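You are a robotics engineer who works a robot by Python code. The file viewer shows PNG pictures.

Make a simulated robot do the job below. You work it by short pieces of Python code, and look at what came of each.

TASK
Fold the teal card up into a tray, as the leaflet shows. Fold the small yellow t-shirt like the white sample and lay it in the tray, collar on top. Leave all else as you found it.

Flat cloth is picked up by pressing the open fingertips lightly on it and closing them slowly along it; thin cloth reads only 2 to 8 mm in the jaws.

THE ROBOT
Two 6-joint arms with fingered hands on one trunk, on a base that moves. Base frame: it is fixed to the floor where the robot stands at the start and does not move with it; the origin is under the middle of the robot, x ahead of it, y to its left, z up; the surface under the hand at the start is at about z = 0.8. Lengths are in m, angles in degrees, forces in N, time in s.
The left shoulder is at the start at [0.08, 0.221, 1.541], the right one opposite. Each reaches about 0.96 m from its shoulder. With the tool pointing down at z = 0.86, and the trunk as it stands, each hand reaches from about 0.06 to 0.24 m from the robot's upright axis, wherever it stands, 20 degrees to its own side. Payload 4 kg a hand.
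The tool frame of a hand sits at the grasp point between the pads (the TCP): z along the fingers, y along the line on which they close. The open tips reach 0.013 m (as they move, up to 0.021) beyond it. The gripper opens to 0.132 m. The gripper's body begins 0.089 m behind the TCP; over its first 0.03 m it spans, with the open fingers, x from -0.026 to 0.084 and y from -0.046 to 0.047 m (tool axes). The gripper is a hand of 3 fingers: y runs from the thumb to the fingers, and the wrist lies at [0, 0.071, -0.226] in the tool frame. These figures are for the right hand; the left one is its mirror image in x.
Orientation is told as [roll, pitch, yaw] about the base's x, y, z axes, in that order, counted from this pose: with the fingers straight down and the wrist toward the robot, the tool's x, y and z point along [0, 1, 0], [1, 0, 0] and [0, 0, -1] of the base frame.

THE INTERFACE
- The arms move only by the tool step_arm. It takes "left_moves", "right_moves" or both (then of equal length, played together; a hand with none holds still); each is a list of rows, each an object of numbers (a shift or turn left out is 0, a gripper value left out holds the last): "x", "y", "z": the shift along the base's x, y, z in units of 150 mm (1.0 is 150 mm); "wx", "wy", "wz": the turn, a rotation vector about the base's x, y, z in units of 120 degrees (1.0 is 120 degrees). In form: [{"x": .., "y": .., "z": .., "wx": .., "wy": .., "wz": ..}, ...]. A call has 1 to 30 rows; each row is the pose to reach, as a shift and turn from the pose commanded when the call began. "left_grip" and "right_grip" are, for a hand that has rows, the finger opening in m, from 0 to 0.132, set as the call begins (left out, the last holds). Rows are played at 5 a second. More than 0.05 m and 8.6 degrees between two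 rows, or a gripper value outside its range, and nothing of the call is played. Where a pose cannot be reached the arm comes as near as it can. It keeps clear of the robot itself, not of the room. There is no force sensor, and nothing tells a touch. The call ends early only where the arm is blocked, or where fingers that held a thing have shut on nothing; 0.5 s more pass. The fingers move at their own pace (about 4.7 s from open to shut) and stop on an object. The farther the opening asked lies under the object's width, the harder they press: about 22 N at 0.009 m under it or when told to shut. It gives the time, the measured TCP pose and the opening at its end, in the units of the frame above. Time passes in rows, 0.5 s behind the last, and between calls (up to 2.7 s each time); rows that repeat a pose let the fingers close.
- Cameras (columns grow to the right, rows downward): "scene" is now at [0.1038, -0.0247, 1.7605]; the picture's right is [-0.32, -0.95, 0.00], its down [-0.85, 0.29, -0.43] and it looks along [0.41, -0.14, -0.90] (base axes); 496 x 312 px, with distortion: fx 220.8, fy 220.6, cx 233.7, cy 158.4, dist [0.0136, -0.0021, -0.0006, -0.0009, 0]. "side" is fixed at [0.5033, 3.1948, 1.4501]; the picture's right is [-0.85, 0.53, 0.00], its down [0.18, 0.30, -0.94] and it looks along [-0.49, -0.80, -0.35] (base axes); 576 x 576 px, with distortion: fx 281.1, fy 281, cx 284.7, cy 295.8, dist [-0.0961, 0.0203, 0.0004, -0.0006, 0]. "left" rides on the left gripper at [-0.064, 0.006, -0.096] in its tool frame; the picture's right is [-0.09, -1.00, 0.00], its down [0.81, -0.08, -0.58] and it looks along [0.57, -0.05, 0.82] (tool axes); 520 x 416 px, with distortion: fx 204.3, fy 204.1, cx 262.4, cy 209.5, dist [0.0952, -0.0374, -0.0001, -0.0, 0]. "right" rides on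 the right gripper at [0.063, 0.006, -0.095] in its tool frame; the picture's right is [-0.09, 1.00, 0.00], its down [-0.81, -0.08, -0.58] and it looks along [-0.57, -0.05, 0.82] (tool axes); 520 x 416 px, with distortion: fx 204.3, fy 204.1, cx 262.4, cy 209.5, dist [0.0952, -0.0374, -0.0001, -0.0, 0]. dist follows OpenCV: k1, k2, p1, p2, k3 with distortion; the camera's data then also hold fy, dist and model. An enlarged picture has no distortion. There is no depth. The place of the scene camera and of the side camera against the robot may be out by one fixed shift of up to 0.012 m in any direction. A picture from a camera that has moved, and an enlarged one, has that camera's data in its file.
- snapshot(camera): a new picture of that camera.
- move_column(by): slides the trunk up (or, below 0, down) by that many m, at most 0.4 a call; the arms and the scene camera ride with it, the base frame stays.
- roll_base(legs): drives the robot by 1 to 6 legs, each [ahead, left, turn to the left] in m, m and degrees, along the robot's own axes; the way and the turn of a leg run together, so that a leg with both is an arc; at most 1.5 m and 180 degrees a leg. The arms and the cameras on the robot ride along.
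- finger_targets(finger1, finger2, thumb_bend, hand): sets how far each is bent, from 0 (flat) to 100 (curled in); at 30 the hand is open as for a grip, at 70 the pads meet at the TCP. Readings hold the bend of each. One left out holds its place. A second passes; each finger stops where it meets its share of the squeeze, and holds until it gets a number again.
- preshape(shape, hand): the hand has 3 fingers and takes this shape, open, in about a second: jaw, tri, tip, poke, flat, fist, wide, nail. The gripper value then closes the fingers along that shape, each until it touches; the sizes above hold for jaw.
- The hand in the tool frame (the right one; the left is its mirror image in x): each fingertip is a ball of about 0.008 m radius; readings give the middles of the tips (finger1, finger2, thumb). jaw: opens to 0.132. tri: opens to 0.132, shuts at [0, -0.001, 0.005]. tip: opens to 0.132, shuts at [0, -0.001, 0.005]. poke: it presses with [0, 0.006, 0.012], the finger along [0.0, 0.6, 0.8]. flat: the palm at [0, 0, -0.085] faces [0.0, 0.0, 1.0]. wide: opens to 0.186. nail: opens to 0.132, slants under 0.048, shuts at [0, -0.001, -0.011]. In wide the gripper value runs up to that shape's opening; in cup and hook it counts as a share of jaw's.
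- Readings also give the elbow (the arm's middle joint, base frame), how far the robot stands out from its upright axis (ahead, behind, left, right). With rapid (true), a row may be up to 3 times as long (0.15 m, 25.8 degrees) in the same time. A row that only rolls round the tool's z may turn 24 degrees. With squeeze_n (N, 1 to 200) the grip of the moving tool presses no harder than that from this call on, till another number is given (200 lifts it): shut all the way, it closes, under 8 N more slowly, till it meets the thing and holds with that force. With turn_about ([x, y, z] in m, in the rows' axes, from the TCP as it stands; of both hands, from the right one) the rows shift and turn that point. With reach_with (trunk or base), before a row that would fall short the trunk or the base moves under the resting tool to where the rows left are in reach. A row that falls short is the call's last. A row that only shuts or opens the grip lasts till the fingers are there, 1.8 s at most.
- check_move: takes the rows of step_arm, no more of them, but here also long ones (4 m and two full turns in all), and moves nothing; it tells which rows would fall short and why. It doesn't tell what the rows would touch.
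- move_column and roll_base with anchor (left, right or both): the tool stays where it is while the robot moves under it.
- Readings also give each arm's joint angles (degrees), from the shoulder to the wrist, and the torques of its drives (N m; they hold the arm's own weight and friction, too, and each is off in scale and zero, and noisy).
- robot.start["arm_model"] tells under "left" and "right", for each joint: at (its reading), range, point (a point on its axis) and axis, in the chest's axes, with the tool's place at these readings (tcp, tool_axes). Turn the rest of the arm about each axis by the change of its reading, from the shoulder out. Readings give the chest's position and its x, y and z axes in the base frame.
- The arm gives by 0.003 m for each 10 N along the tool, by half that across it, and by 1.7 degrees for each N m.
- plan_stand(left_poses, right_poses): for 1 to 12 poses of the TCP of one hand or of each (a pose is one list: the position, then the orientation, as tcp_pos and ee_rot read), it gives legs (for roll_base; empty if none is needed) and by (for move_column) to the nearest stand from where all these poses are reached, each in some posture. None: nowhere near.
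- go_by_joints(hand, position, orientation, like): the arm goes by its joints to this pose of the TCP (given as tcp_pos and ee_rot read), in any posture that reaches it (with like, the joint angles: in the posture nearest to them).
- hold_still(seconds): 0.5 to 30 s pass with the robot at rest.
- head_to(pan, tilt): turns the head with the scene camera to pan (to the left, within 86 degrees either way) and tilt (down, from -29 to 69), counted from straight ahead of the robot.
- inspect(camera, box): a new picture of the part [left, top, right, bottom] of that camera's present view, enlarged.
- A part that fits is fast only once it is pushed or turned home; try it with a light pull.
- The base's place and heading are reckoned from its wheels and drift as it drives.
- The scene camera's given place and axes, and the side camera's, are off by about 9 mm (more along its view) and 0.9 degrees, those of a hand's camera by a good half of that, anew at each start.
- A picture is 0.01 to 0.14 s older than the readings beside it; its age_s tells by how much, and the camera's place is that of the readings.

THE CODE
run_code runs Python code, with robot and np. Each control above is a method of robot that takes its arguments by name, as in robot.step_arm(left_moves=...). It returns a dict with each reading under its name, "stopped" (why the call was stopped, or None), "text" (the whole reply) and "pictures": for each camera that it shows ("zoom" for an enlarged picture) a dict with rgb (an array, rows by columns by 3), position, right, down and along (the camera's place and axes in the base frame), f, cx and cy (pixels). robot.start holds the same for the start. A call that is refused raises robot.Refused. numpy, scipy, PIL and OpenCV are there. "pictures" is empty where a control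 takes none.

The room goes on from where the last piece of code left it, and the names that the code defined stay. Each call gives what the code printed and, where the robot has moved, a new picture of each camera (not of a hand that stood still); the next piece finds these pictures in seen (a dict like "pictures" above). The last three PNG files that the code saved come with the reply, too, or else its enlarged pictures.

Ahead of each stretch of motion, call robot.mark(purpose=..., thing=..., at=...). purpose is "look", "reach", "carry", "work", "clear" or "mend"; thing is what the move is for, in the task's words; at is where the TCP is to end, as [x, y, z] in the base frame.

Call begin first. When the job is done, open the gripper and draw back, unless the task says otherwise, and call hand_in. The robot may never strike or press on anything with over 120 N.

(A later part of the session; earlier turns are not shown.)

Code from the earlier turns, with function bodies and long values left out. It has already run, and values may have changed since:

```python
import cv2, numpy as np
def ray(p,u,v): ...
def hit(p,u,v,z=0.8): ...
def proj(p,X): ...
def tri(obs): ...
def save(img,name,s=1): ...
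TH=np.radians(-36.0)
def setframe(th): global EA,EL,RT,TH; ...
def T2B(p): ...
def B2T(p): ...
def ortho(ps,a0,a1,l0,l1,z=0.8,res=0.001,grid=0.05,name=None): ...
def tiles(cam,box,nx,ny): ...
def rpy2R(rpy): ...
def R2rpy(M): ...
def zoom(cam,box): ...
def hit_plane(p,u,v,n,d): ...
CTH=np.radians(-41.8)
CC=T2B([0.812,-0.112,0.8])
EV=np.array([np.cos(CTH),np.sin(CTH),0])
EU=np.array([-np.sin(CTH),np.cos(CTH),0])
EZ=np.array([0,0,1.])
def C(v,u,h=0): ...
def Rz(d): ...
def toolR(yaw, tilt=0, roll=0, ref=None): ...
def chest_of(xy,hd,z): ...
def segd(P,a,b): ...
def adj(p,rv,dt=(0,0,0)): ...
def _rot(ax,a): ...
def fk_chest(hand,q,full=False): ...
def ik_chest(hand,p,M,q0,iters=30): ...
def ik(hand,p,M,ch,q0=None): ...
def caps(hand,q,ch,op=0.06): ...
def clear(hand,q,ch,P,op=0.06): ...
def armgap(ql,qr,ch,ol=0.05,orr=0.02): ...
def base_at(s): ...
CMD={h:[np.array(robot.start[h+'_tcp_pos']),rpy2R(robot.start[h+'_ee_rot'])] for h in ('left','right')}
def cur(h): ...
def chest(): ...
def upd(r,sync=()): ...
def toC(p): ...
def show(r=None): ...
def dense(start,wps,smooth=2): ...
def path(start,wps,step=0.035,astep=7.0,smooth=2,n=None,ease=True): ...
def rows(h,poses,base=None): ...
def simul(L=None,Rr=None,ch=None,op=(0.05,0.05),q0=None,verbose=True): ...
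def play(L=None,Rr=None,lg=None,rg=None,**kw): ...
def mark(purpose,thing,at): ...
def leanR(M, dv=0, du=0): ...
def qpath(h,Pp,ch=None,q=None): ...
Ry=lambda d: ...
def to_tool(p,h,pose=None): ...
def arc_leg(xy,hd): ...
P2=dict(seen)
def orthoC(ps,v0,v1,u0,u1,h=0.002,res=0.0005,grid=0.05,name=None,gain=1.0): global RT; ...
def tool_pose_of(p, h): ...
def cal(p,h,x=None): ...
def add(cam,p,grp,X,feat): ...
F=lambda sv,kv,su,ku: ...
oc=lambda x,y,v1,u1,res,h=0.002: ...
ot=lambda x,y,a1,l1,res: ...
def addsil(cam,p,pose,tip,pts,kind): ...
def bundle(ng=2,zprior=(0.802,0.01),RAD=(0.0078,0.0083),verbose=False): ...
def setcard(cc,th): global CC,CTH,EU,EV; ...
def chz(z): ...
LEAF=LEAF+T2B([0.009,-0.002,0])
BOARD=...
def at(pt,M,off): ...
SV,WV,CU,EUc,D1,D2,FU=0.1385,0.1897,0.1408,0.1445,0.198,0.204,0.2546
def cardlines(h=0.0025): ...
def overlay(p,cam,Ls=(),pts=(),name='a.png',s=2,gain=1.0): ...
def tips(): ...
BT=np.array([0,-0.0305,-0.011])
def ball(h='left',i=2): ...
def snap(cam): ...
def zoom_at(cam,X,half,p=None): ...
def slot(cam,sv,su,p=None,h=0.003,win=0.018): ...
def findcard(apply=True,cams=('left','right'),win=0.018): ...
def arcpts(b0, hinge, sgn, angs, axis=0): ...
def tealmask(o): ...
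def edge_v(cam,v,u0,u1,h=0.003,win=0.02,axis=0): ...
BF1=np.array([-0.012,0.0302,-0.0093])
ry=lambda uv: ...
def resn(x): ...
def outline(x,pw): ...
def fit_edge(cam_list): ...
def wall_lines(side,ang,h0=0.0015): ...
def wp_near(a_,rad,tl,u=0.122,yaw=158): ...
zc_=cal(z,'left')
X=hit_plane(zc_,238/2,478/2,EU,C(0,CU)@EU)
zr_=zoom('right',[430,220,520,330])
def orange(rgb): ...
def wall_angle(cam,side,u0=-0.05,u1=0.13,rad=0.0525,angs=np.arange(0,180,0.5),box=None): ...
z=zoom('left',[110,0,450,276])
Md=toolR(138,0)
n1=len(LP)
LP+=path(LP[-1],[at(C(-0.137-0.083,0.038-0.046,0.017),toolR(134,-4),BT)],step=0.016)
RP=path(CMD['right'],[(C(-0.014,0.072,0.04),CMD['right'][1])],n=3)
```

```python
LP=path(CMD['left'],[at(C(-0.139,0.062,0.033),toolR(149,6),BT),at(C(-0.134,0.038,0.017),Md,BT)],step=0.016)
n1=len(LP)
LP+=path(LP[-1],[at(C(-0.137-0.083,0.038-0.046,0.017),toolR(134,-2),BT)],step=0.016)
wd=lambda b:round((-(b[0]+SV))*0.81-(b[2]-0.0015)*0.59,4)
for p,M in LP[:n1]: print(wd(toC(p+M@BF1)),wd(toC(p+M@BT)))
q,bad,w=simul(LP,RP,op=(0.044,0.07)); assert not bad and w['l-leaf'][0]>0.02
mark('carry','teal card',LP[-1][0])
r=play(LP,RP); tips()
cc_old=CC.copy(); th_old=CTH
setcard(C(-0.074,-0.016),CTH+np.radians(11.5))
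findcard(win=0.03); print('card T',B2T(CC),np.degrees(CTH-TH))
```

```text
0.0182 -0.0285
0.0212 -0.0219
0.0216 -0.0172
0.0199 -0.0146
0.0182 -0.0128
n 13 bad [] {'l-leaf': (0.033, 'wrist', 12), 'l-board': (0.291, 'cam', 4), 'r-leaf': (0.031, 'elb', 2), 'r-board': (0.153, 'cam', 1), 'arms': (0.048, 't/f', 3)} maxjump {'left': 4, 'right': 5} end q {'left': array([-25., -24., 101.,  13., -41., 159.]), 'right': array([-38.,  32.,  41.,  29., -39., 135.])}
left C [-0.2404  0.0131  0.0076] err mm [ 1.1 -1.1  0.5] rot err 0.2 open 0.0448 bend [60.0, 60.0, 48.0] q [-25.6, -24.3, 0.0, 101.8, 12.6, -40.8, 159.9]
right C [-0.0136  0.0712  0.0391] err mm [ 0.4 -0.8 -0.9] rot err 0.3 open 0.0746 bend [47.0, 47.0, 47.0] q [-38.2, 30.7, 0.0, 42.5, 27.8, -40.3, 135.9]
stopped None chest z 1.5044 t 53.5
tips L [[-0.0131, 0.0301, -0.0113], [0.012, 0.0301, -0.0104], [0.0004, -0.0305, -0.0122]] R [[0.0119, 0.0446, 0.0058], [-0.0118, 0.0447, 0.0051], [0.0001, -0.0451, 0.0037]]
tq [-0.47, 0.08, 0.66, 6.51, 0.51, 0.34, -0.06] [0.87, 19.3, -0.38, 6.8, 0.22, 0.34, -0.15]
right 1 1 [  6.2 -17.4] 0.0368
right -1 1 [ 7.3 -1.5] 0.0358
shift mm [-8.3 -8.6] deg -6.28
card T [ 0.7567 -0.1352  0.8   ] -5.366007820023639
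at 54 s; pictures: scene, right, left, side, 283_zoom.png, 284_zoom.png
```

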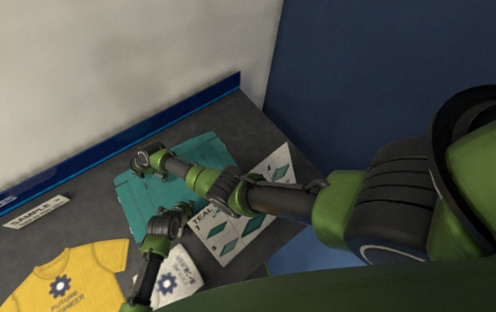

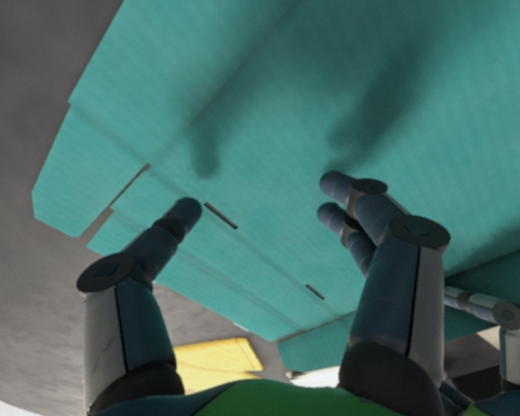

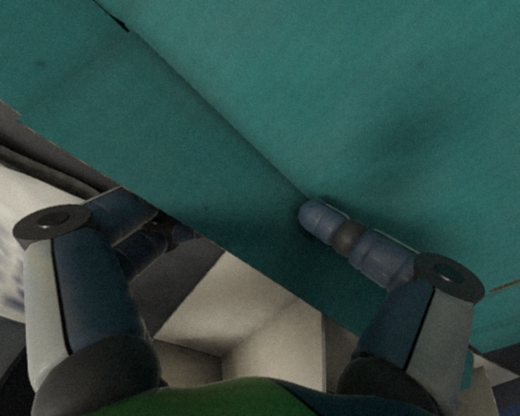

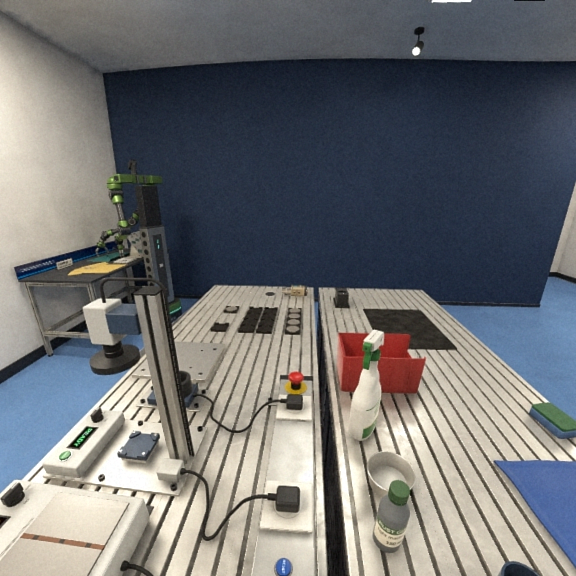

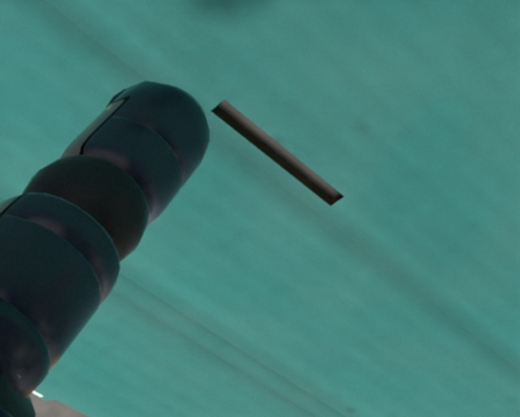

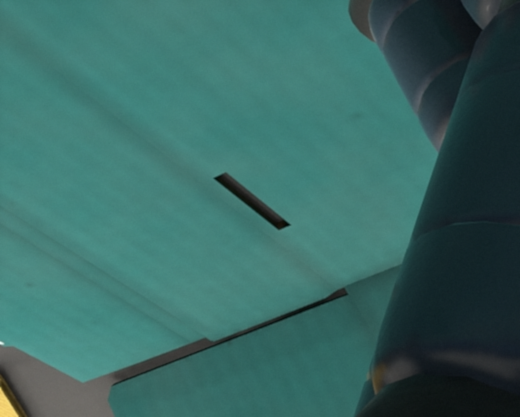

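```python
findcard()
print('L balls',ball('left',0),ball('left',2),'R',toC(cur('right')[0]))
pl_=cal(snap('left'),'left'); print('foot corner',B2T(hit(pl_,226,251,0.803)))
z=zoom('scene',[100,125,300,270]); save(z['rgb'],'a.png',2)
z=zoom('left',[330,240,520,416]); overlay(z,'left',cardlines(0.0025)+wall_lines(-1,54),[T2B([0.575,-0.076,0.803]),T2B([0.605,-0.429,0.803]),T2B([0.6115,-0.4848,0.803])],'b.png',gain=1.8)
p_old=P2['scene']; p_new=snap('scene')
for p in (p_old,p_new): print(proj(p,[T2B([0.378,-0.092,0.802]),T2B([0.528,-0.078,1.062]),T2B([0.378+0.037,-0.51,0.802])]).round(1).tolist())
save(np.concatenate([p_old['rgb'][130:280,170:310],p_new['rgb'][130:280,170:310]],1),'c.png',4)
```

```text
right 1 1 [-0.1 -0. ] 0.0368
right -1 1 [0.1 0. ] 0.0362
shift mm [-0.  0.] deg -0.0
L balls [-0.1641  0.0849  0.0198] [-0.1366  0.0293  0.0188] R [0.0754 0.0908 0.0391]
foot corner [ 0.5535 -0.0766  0.803 ]
[[227.7, 265.5], [193.4, 224.9], [299.2, 196.1]]
[[227.5, 265.5], [191.5, 222.8], [301.5, 193.7]]
at 54 s; pictures: a.png, b.png, c.png
```

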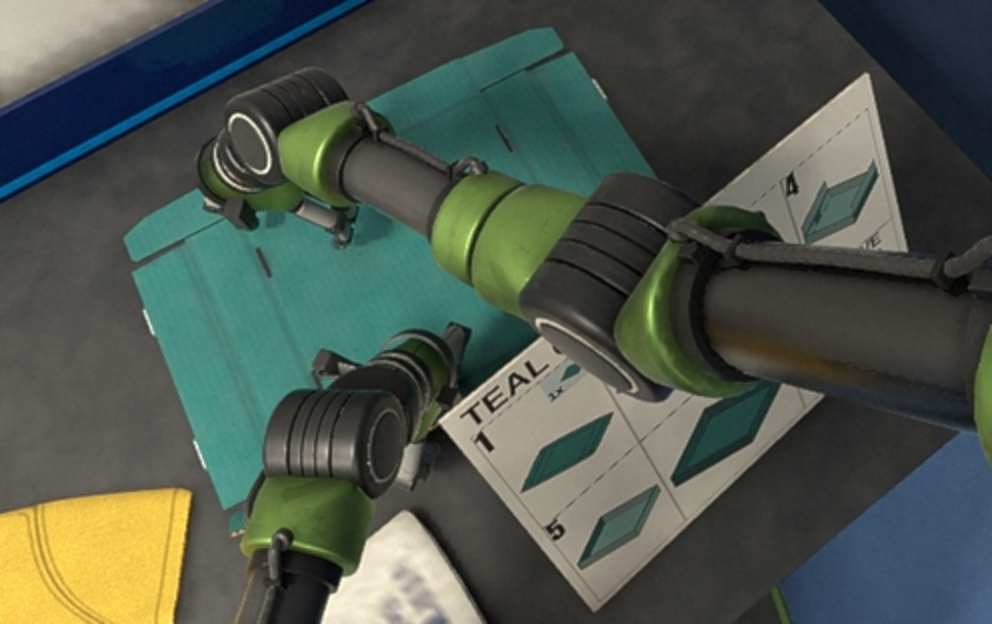

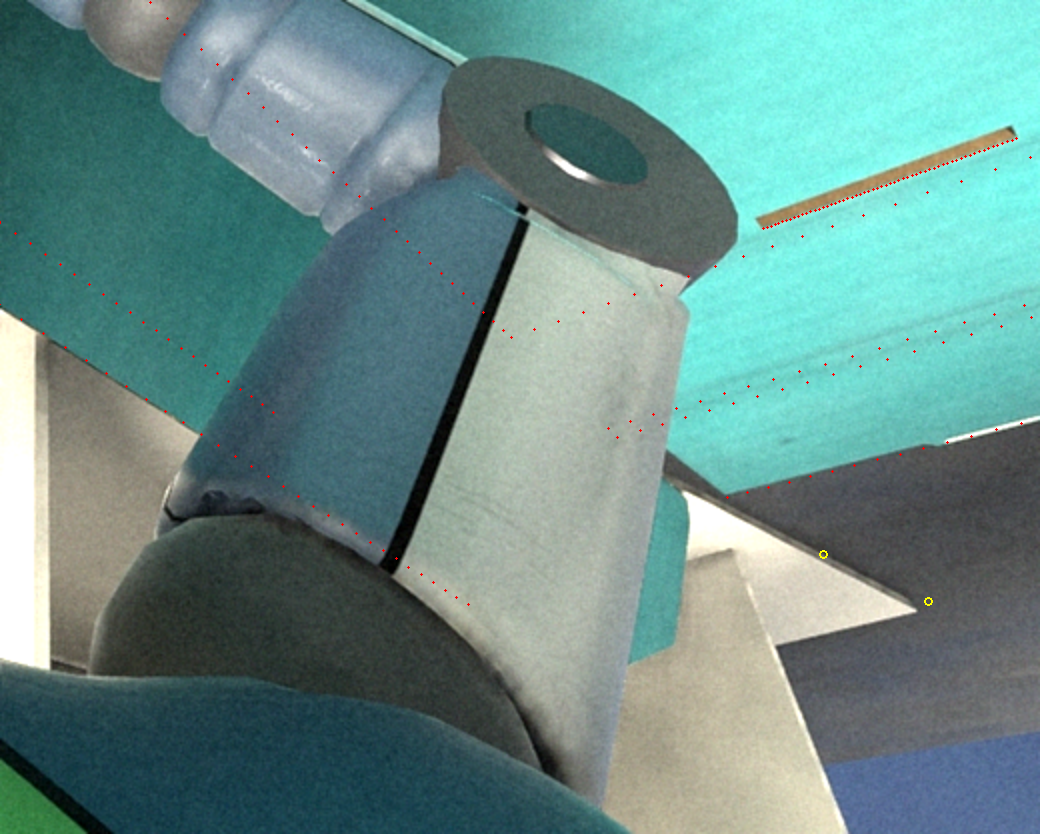

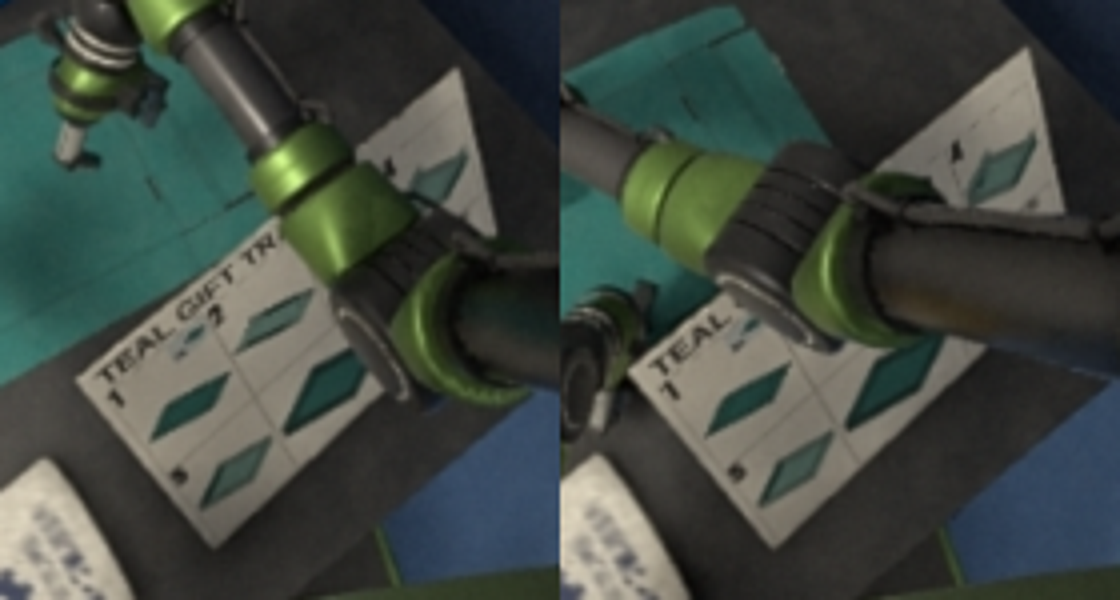

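```python
def wp_side(side,a_,rad,tl,u,yaw,B):
    t=np.radians(a_); return at(C(side*(SV+rad*np.cos(t)),u,0.0015+rad*np.sin(t)),toolR(yaw,tl),B)
for zc in (1.504,1.485,1.47):
    ch=chz(zc); print('z',zc)
    qs=[]
    for yaw in (155,160,165):
      for u in (0.12,0.08):
        s=''; qq=[]
        for p,M in [at(C(0.203,u,0.009),toolR(yaw,-22),BT),wp_side(1,35,0.055,-15,u,yaw,BT),wp_side(1,55,0.055,-12,u,yaw,BT)]:
            q,ok=ik('left',p,M,ch,[-15,40,0,40,10,-45,160]); s+=' | %s %s %s'%(ok,q[[3,6]].round(),clear('left',q,ch,BOARD,0.044)[0]); qq.append(q)
        print('  ',yaw,u,s)
        if yaw==160 and u==0.12: qs=qq
    qn,ok=ik('left',*wp_side(-1,163,0.04,15,0.10,150,BF1),ch,[0,-20,0,100,10,-40,160])
    out=[]
    for v in (0.02,0.035,0.05):
        for u in (0.04,0.06,0.08):
            for yaw in (-70,-85,-100,-115):
                q,ok=ik('right',C(v,u,0.008),toolR(yaw),ch)
                if ok: out.append((min(clear('right',q,ch,LEAF)[0],min(armgap(x,q,ch,0.044,0.07)[0] for x in qs),armgap(qn,q,ch,0.044,0.07)[0]),v,u,yaw,int(q[3]),clear('right',q,ch,LEAF)[0]))
    print('  ',sorted(out)[::-1][:6])
```

```text
z 1.504
   155 0.12  | False [  8. 161.] 0.035 | True [ 53. 162.] 0.065 | True [ 64. 162.] 0.084
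   155 0.08  | False [ 22. 167.] 0.046 | True [ 50. 167.] 0.069 | True [ 61. 168.] 0.088
   160 0.12  | False [  8. 168.] 0.034 | True [ 54. 169.] 0.069 | True [ 64. 169.] 0.086
   160 0.08  | False [ 22. 172.] 0.045 | False [ 50. 172.] 0.072 | False [ 61. 172.] 0.089
   165 0.12  | False [  9. 172.] 0.033 | False [ 54. 172.] 0.068 | False [ 64. 172.] 0.084
   165 0.08  | False [ 22. 172.] 0.044 | False [ 50. 172.] 0.07 | False [ 61. 172.] 0.086
   [(0.042, 0.05, 0.04, -85, 26, 0.045), (0.039, 0.035, 0.04, -70, 22, 0.055), (0.029, 0.05, 0.06, -85, 18, 0.064), (0.029, 0.035, 0.06, -85, 32, 0.029), (0.025, 0.02, 0.06, -70, 29, 0.036), (0.025, 0.02, 0.04, -70, 34, 0.025)]
z 1.485
   155 0.12  | True [ 30. 163.] 0.032 | True [ 58. 163.] 0.065 | True [ 68. 163.] 0.084
   155 0.08  | True [ 19. 167.] 0.035 | True [ 56. 168.] 0.069 | True [ 66. 168.] 0.088
   160 0.12  | True [ 30. 169.] 0.031 | True [ 59. 169.] 0.069 | True [ 68. 169.] 0.086
   160 0.08  | False [ 19. 172.] 0.034 | False [ 56. 172.] 0.072 | False [ 66. 172.] 0.089
   165 0.12  | False [ 30. 172.] 0.03 | False [ 59. 172.] 0.068 | False [ 68. 172.] 0.084
   165 0.08  | False [ 18. 172.] 0.033 | False [ 56. 172.] 0.07 | False [ 66. 172.] 0.086
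   [(0.031, 0.05, 0.04, -70, 24, 0.053), (0.027, 0.05, 0.06, -85, 34, 0.027), (0.024, 0.035, 0.04, -70, 35, 0.024), (0.022, 0.035, 0.06, -70, 31, 0.035), (0.018, 0.05, 0.08, -85, 28, 0.04), (0.017, 0.05, 0.04, -85, 37, 0.017)]
z 1.47
   155 0.12  | True [ 37. 164.] 0.032 | True [ 62. 163.] 0.065 | True [ 71. 163.] 0.084
   155 0.08  | True [ 31. 168.] 0.035 | True [ 59. 168.] 0.069 | True [ 69. 168.] 0.088
   160 0.12  | True [ 37. 169.] 0.031 | True [ 62. 169.] 0.069 | True [ 71. 170.] 0.086
   160 0.08  | False [ 32. 172.] 0.034 | False [ 59. 172.] 0.072 | False [ 69. 172.] 0.089
   165 0.12  | False [ 37. 172.] 0.03 | False [ 62. 172.] 0.068 | False [ 72. 172.] 0.084
   165 0.08  | False [ 31. 172.] 0.033 | False [ 59. 172.] 0.07 | False [ 69. 172.] 0.086
   [(0.029, 0.05, 0.04, -70, 34, 0.029), (0.02, 0.05, 0.06, -70, 29, 0.041), (0.018, 0.05, 0.08, -85, 37, 0.019), (0.015, 0.035, 0.06, -70, 38, 0.015), (0.009, 0.05, 0.06, -85, 40, 0.009), (0.006, 0.035, 0.04, -70, 42, 0.006)]
at 54 s; pictures: none, as the robot has not moved
```

```python
MH=toolR(-80); hv,hu=0.048,0.045
RP=path(CMD['right'],[(C(hv,hu,0.036),MH),(C(hv,hu,0.009),MH)],step=0.02)
UU,YW=0.10,149
LP=path(CMD['left'],[wp_side(-1,33,0.041,12,UU,YW,BF1)],n=len(RP))
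LP+=[wp_side(-1,a_,rad,tl,UU,YW,BF1) for a_,rad,tl in [(50,0.039,14),(68,0.039,17),(86,0.039,20),(103,0.039,22),(119,0.040,22),(134,0.040,20),(147,0.041,18),(157,0.041,16),(162,0.041,15)]]
LP+=[LP[-1]]*3
q,bad,w=simul(LP,RP,op=(0.044,0.07)); assert not bad and w['arms'][0]>0.015 and w['r-leaf'][0]>0.02
mark('work','teal card: near long wall',LP[-1][0])
r=play(LP,RP); tips(); print(ball('left',0),ball('left',1))
findcard(); print(wall_angle('left',-1),wall_angle('right',-1))
z=zoom('left',[110,0,450,276]); overlay(z,'left',cardlines(0.0025)+sum([wall_lines(-1,a) for a in (160,170,180)],[]),[],'a.png',gain=1.8)
```

```text
n 21 bad [('l', 3), ('l', 4), ('l', 5), ('l', 6), ('l', 7), ('l', 8), ('l', 9), ('l', 10), ('l', 11), ('l', 12), ('l', 13), ('l', 14)] {'l-leaf': (0.034, 'wrist', 0), 'l-board': (0.332, 't', 17), 'r-leaf': (0.027, 'elb', 2), 'r-board': (0.151, 'cam', 1), 'arms': (0.055, 't/wrist', 15)} maxjump {'left': 8, 'right': 11} end q {'left': array([-16., -24.,  98.,   7., -19., 171.]), 'right': array([-31.,  39.,  21.,  46., -62.,  75.])}
Traceback (most recent call last):
  File "code61", line 8, in <module>
    q,bad,w=simul(LP,RP,op=(0.044,0.07)); assert not bad and w['arms'][0]>0.015 and w['r-leaf'][0]>0.02
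                                                 ^^^^^^^^^^^^^^^^^^^^^^^^^^^^^^^^^^^^^^^^^^^^^^^^^^^^^^
AssertionError
at 54 s; pictures: none, as the robot has not moved
```

```python
UU,YW=0.105,140
LP=path(CMD['left'],[wp_side(-1,33,0.041,12,UU,YW,BF1)],n=len(RP))
LP+=[wp_side(-1,a_,rad,tl,UU,YW,BF1) for a_,rad,tl in [(50,0.039,13),(68,0.039,15),(86,0.039,17),(103,0.039,18),(119,0.040,18),(134,0.041,17),(147,0.042,15),(157,0.043,13),(163,0.044,12)]]
LP+=[LP[-1]]*3
q,bad,w=simul(LP,RP,op=(0.044,0.07)); assert not bad and w['arms'][0]>0.015 and w['r-leaf'][0]>0.02
mark('work','teal card: near long wall',LP[-1][0])
r=play(LP,RP); tips(); print(ball('left',0),ball('left',1))
findcard(); print(wall_angle('left',-1),wall_angle('right',-1))
z=zoom('left',[110,0,450,276]); overlay(z,'left',cardlines(0.0025)+sum([wall_lines(-1,a) for a in (160,170,180)],[]),[],'a.png',gain=1.8)
```

```text
n 21 bad [] {'l-leaf': (0.035, 'wrist', 0), 'l-board': (0.325, 'cam', 17), 'r-leaf': (0.027, 'elb', 2), 'r-board': (0.151, 'cam', 1), 'arms': (0.059, 't/wrist', 16)} maxjump {'left': 9, 'right': 11} end q {'left': array([-11., -23.,  98.,  30., -27., 142.]), 'right': array([-31.,  39.,  21.,  46., -62.,  75.])}
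left C [-0.0862  0.0777  0.0207] err mm [-6.2  2.2  9.2] rot err 1.3 open 0.0438 bend [62.0, 60.0, 48.0] q [-11.3, -24.2, 0.0, 100.2, 25.2, -28.2, 147.2]
right C [0.051  0.0442 0.0167] err mm [ 3.  -0.8  7.7] rot err 0.8 open 0.0752 bend [47.0, 48.0, 47.0] q [-31.2, 37.9, 0.0, 24.8, 45.0, -63.6, 77.2]
stopped None chest z 1.5046 t 58.5
tips L [[-0.0117, 0.0292, -0.0124], [0.012, 0.0301, -0.0104], [0.0004, -0.0305, -0.0122]] R [[0.0119, 0.0446, 0.0058], [-0.0118, 0.0447, 0.0051], [0.0005, -0.0476, 0.004]]
tq [1.98, 5.59, 0.73, 3.41, -1.01, 2.58, -1.08] [-0.96, 9.72, -0.24, 0.65, 0.32, -0.99, 0.25]
[-0.1029  0.1064  0.0273] [-0.1183  0.0883  0.0249]
left 1 -1 [ 2.6 -2.4] 0.0368
shift mm [ 2.6 -2.4] deg 0.0
(np.float64(179.5), 0.03) (np.float64(149.5), 0.37)
at 58 s; pictures: scene, right, left, side, a.png
```

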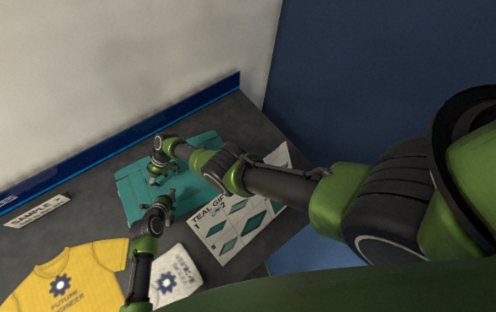

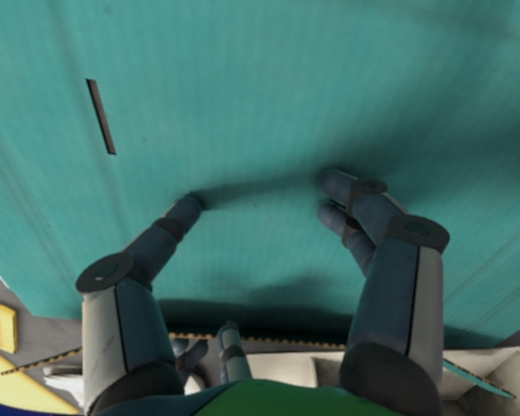

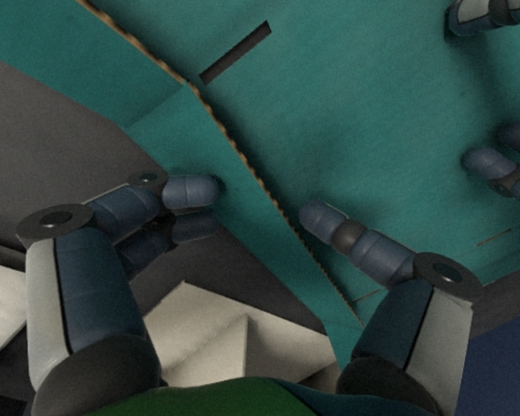

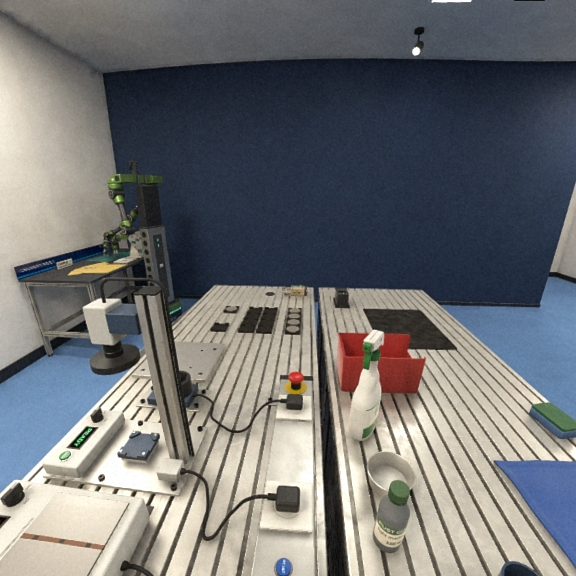

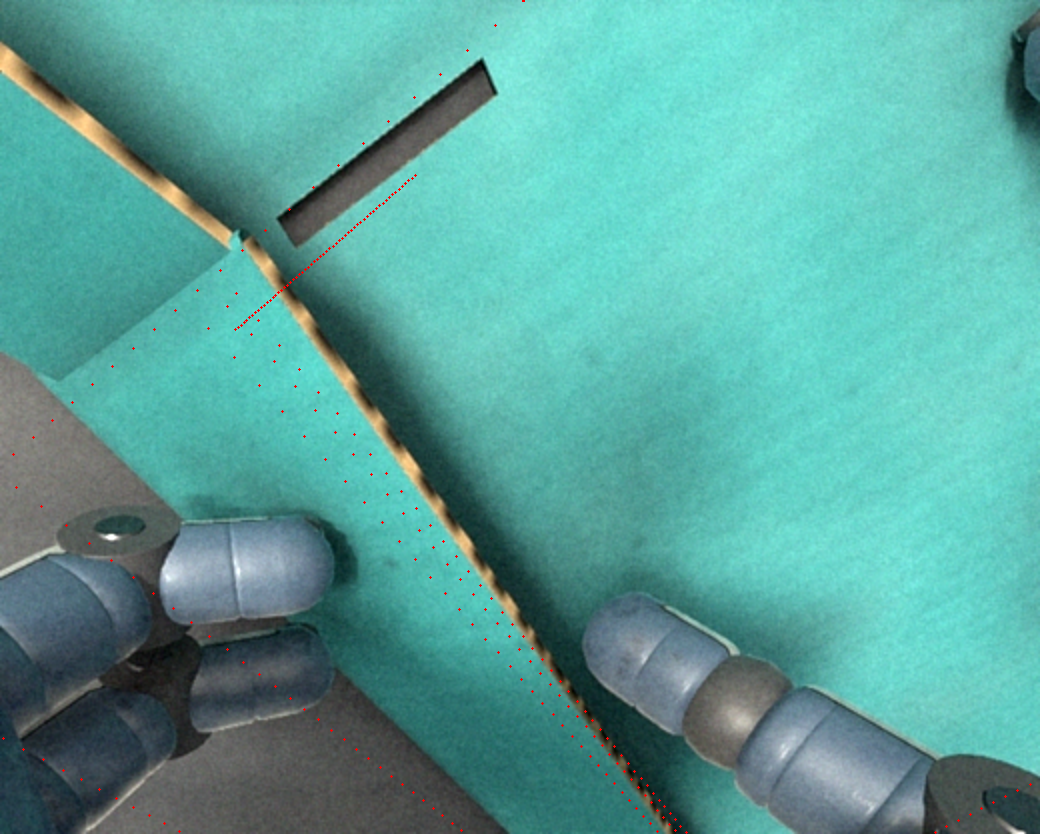

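```python
findcard(win=0.025); print(wall_angle('right',-1),ball('left',0))
LP=[wp_side(-1,a_,rad,tl,UU,YW,BF1) for a_,rad,tl in [(138,0.042,14),(118,0.041,15),(98,0.041,15),(78,0.042,14),(60,0.045,12),(48,0.05,12)]]
q,bad,w=simul(LP,None,op=(0.044,0.07)); assert not bad
mark('clear','teal card: near long wall',LP[-1][0])
r=play(LP); tips(); print(ball('left',0),ball('left',1))
findcard(win=0.025); print(wall_angle('left',-1),wall_angle('right',-1))
print('card T',B2T(CC),np.degrees(CTH-TH))
z=zoom('left',[60,0,450,300]); overlay(z,'left',cardlines(0.0025)+sum([wall_lines(-1,a) for a in (70,80,90)],[]),[],'a.png',gain=1.8)
```

```text
left 1 -1 [ 0. -0.] 0.0368
shift mm [ 0. -0.] deg 0.0
(np.float64(149.5), 0.35) [-0.1056  0.1088  0.0273]
n 6 bad [] {'l-leaf': (0.052, 'wrist', 5), 'l-board': (0.336, 'cam', 0), 'arms': (0.063, 't/wrist', 0)} maxjump {'left': 8} end q {'left': array([-22., -33., 107.,  12., -23., 165.]), 'right': array([-31.,  38.,  25.,  45., -64.,  77.])}
left C [-0.1558  0.074   0.0374] err mm [-0.2 -1.6  1.6] rot err 0.4 open 0.0442 bend [61.0, 60.0, 48.0] q [-22.9, -33.6, 0.0, 108.0, 9.6, -22.6, 168.5]
right C [0.0486 0.0474 0.0173] err mm [ 3.3 -0.   8.3] rot err 0.7 open 0.0755 bend [47.0, 47.0, 47.0] q [-31.5, 37.5, 0.0, 26.0, 44.1, -64.3, 78.7]
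stopped None chest z 1.5045 t 60.4
tips L [[-0.0119, 0.0307, -0.0111], [0.012, 0.0301, -0.0104], [0.0004, -0.0305, -0.0122]] R [[0.0117, 0.0463, 0.0042], [-0.0117, 0.046, 0.0051], [0.0005, -0.0476, 0.004]]
tq [-0.78, -4.14, 1.02, 7.84, 0.57, 0.46, 0.19] [0.75, 10.26, -0.35, 1.66, -0.12, 1.28, -0.83]
[-0.1731  0.1038  0.0417] [-0.1878  0.085   0.0412]
none
(np.float64(88.5), 0.24) (np.float64(0.0), 0.0)
card T [ 0.7592 -0.1379  0.8   ] -5.3671208713872485
at 60 s; pictures: scene, left, side, a.png
```

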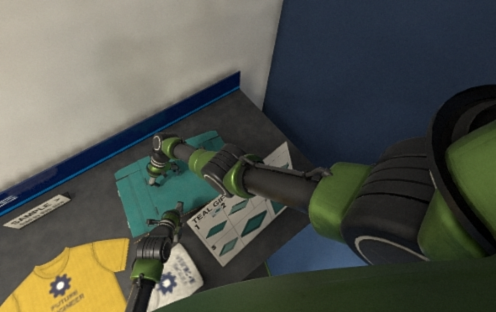

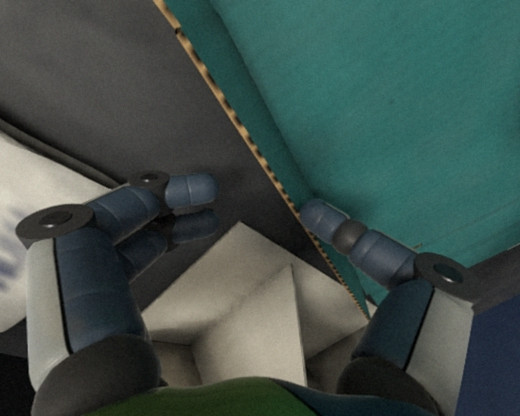

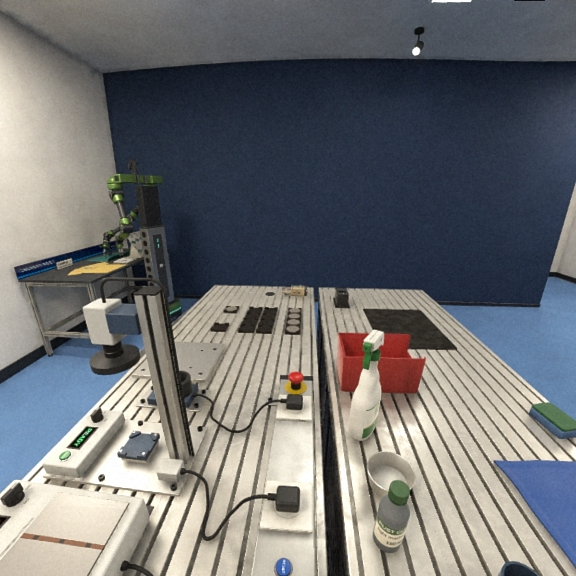

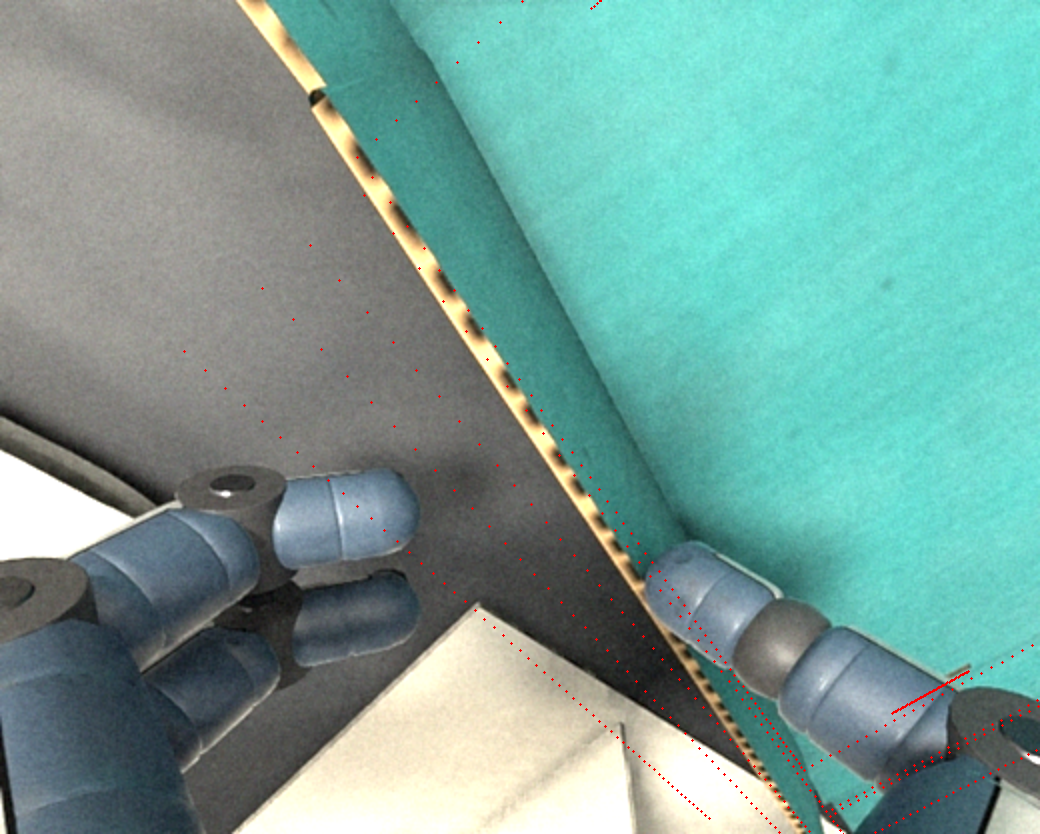

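```python
TRn=[cal(t,'right') for t in tiles('right',[0,0,520,400],3,3)]
o=orthoC(TRn,-0.2,0.22,-0.3,0.3,h=0.0025,res=0.0005,name='a.png')
TLn=[cal(t,'left') for t in tiles('left',[130,0,520,330],2,2)]
o=orthoC(TLn,-0.22,0.1,-0.3,0.3,h=0.0025,res=0.0005,name='b.png',gain=1.6)
```

```text
at 60 s; pictures: a.png, b.png
```

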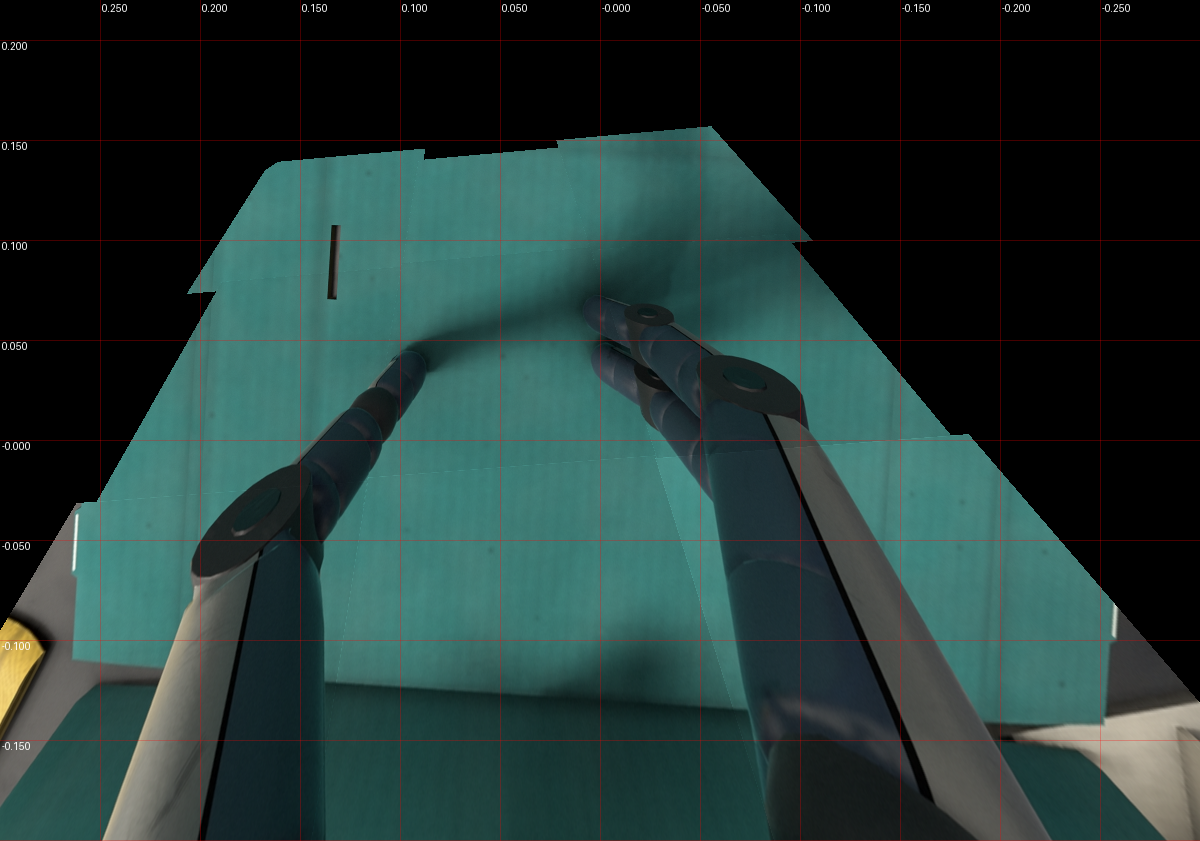

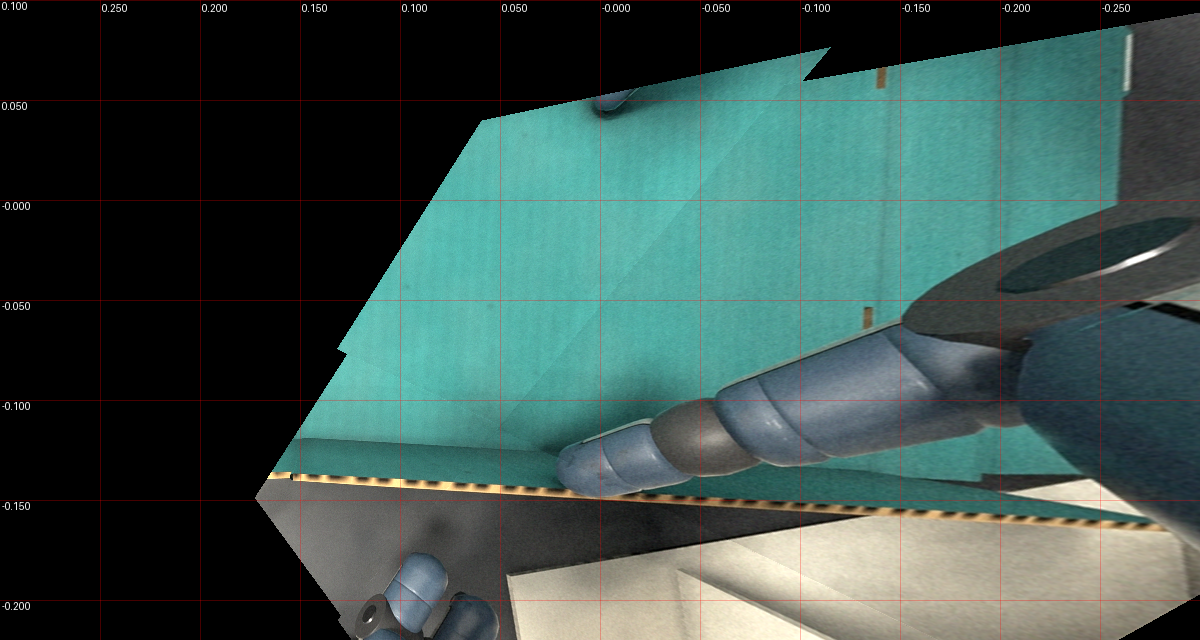

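```python
setcard(C(0.007,0.0),CTH+np.radians(-3.6))
HM=0.00125
def rot2(a): a=np.radians(a); return np.cos(a),np.sin(a)
def wallP(side,ang,u,r,n=0):
    c,s=rot2(ang); return np.array([side*(SV+r*c-n*s),u,HM+r*s+n*c])   # n: toward the inner face
def earP(side,end,ang,ear,s_,r,n=0):
    c,s=rot2(ear); return wallP(side,ang,end*(CU+s_*c-n*s),r,s_*s+n*c)
EARPOLY=[(0,0.002),(0.105,0.002),(0.109,0.006),(0.109,0.035),(0.083,0.0445),(0,0.0505)]
def endP(end,a,b1,b2,v,d,n=0):
    segs=[(0.0535,a),(0.0073,a+b1),(1,a+b1+b2)]; u=EUc; h=HM
    for L,an in segs:
        c,s=rot2(an); l=min(L,d); u+=l*c; h+=l*s; d-=l
        if d<=1e-9: break
    return np.array([v,end*(u-n*s),h+n*c])
STATE=dict(w={-1:75,1:0},e={(-1,1):0,(-1,-1):0,(1,1):0,(1,-1):0},end={1:(0,0,0),-1:(0,0,0)})
def model_lines(S=None):
    S=S or STATE; Ls=[]
    def poly(P): Ls.extend([[C(*P[i]),C(*P[(i+1)%len(P)])] for i in range(len(P))])
    for sd in (1,-1):
        poly([wallP(sd,S['w'][sd],u,r) for u,r in [(-CU,0),(-CU,0.0525),(CU,0.0525),(CU,0)]])
        for en in (1,-1):
            poly([earP(sd,en,S['w'][sd],S['e'][(sd,en)],*x) for x in EARPOLY]); Ls.append([C(sd*0.0546,en*0.1372,0.0025),C(sd*0.0911,en*0.1372,0.0025)])
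    for en in (1,-1):
        A=S['end'][en]
        poly([endP(en,*A,v,d) for v,d in [(-0.137,0),(-0.137,0.0535),(0.137,0.0535),(0.137,0)]])
        poly([endP(en,*A,v,d) for v,d in [(-0.1335,0.0608),(-0.1308,0.1101),(0.1308,0.1101),(0.1335,0.0608)]])
    return Ls
def fitcard(cams=('left','right'),flat_ends=(1,-1),far=False,rng=0.012,arng=4,apply=True,pics=None):
    I=[];O=[]; d=0.0012
    for sv in (1,-1):
        for su in (1,-1):
            for t in np.linspace(0.057,0.089,9):
                for k in (1,-1): I.append([sv*t,su*0.1372+k*0.0037]); O.append([sv*t,su*0.1372+k*0.0008])
            for _ in range(6):
                I.append([sv*0.053,su*0.1372]); O.append([sv*0.0565,su*0.1372]); I.append([sv*0.0927,su*0.1372]); O.append([sv*0.0892,su*0.1372])
    for su in flat_ends:
        for t in np.r_[np.linspace(-0.125,-0.095,6),np.linspace(-0.05,0.05,14),np.linspace(0.095,0.125,6)]: I.append([t,su*(FU-d)]); O.append([t,su*(FU+d)])
    if far:
        for t in np.linspace(-0.135,0.135,40): I.append([WV-d,t]); O.append([WV+d,t])
    I=np.array(I);O=np.array(O)
    ims=[]
    for cam in cams:
        for p in (pics[cam] if pics else tiles(cam,[0,0,520,416],2,2)):
            ims.append((cal(p,cam),np.clip((tealmask(p['rgb'])-0.15)/0.3,0,1).astype(np.float32)))
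    def score(x,ms):
        Rm=Rz(x[2])[:2,:2]; P=np.r_[I,O]@Rm.T+x[:2]; X=CC+P[:,:1]*EV+P[:,1:]*EU+0.0025*EZ; tot=0
        for (q,_),m in zip(ims,ms):
            uv=proj(q,X).astype(np.float32); dep=(X-q['position'])@q['along']; h,w=m.shape
            ok=(dep>0.02)&(uv[:,0]>1)&(uv[:,0]<w-2)&(uv[:,1]>1)&(uv[:,1]<h-2); ok=ok[:len(I)]&ok[len(I):]
            val=cv2.remap(m,uv[None,:,0],uv[None,:,1],cv2.INTER_LINEAR)[0]; tot+=((val[:len(I)]-val[len(I):])*ok).sum()
        return tot
    from scipy.optimize import minimize
    ms=[cv2.GaussianBlur(m,(0,0),2) for _,m in ims]
    G=[(score(np.array([a,b,c]),ms),a,b,c) for a in np.arange(-rng,rng+1e-6,0.004) for b in np.arange(-rng,rng+1e-6,0.002) for c in np.arange(-arng,arng+1e-6,1.0)]
    G.sort(reverse=True); ms=[cv2.GaussianBlur(m,(0,0),1) for _,m in ims]; best=None
    for g in G[:5]:
        s=minimize(lambda y:-score(y*[0.001,0.001,0.4],ms),np.array(g[1:])/[0.001,0.001,0.4],method='Nelder-Mead',options=dict(xatol=0.05,fatol=0.01,initial_simplex=np.array(g[1:])/[0.001,0.001,0.4]+np.r_[np.zeros((1,3)),np.eye(3)]))
        if best is None or s.fun<best.fun: best=s
    x=best.x*[0.001,0.001,0.4]; print('fitcard',(x[:2]*1000).round(1),round(x[2],2),'score',round(-best.fun,1))
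    if apply: setcard(C(x[0],x[1]),CTH+np.radians(x[2]))
fitcard(rng=0.008,arng=2)
pc,Mc=CMD['left']; b=toC(pc)
LP=path(CMD['left'],[(C(b[0]+0.016,b[1]+0.01,b[2]+0.015),Mc),(C(b[0]+0.02,b[1]+0.04,0.08),toolR(146,5)),(C(-0.06,0.2,0.09),toolR(150,0))],step=0.03)
q,bad,w=simul(LP,None,op=(0.044,0.07)); assert not bad and w['arms'][0]>0.015
mark('reach','teal card: far long wall',C(0.17,0.12,0.02))
r=play(LP); tips()
fitcard(rng=0.008,arng=2); print(wall_angle('left',-1),wall_angle('right',-1))
STATE['w'][-1]=wall_angle('left',-1)[0]
overlay(snap('left'),'left',model_lines(),[],'a.png',gain=1.8)
```

```text
fitcard [ 1.8 -0.3] 0.4 score 57.0
n 8 bad [] {'l-leaf': (0.059, 'wrist', 0), 'l-board': (0.27, 't', 7), 'arms': (0.06, 't/wrist', 5)} maxjump {'left': 11} end q {'left': array([ 14., -18., 110.,  25., -61., 139.]), 'right': array([-32.,  38.,  26.,  44., -64.,  79.])}
left C [-0.0605  0.1985  0.0909] err mm [-0.5 -1.5  0.9] rot err 0.3 open 0.0442 bend [61.0, 60.0, 48.0] q [14.2, -18.1, 0.0, 111.1, 25.0, -61.2, 139.2]
right C [0.0369 0.0503 0.0166] err mm [3.1 0.5 7.6] rot err 0.5 open 0.0742 bend [47.0, 48.0, 48.0] q [-31.5, 37.6, 0.0, 25.7, 44.3, -64.2, 78.6]
stopped None chest z 1.5044 t 62.7
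tips L [[-0.0119, 0.0307, -0.0111], [0.012, 0.0301, -0.0104], [0.0004, -0.0305, -0.0122]] R [[0.0117, 0.0463, 0.0042], [-0.0118, 0.0452, 0.0045], [0.0005, -0.0476, 0.004]]
tq [0.58, 1.94, 1.38, 7.29, 0.43, 0.54, -0.17] [1.34, 11.52, -0.28, 0.97, -0.45, 1.22, -0.72]
fitcard [-1.5  1.7] -0.53 score 132.5
(np.float64(71.0), 0.01) (np.float64(0.0), 0.0)
at 63 s; pictures: scene, left, side, a.png
```

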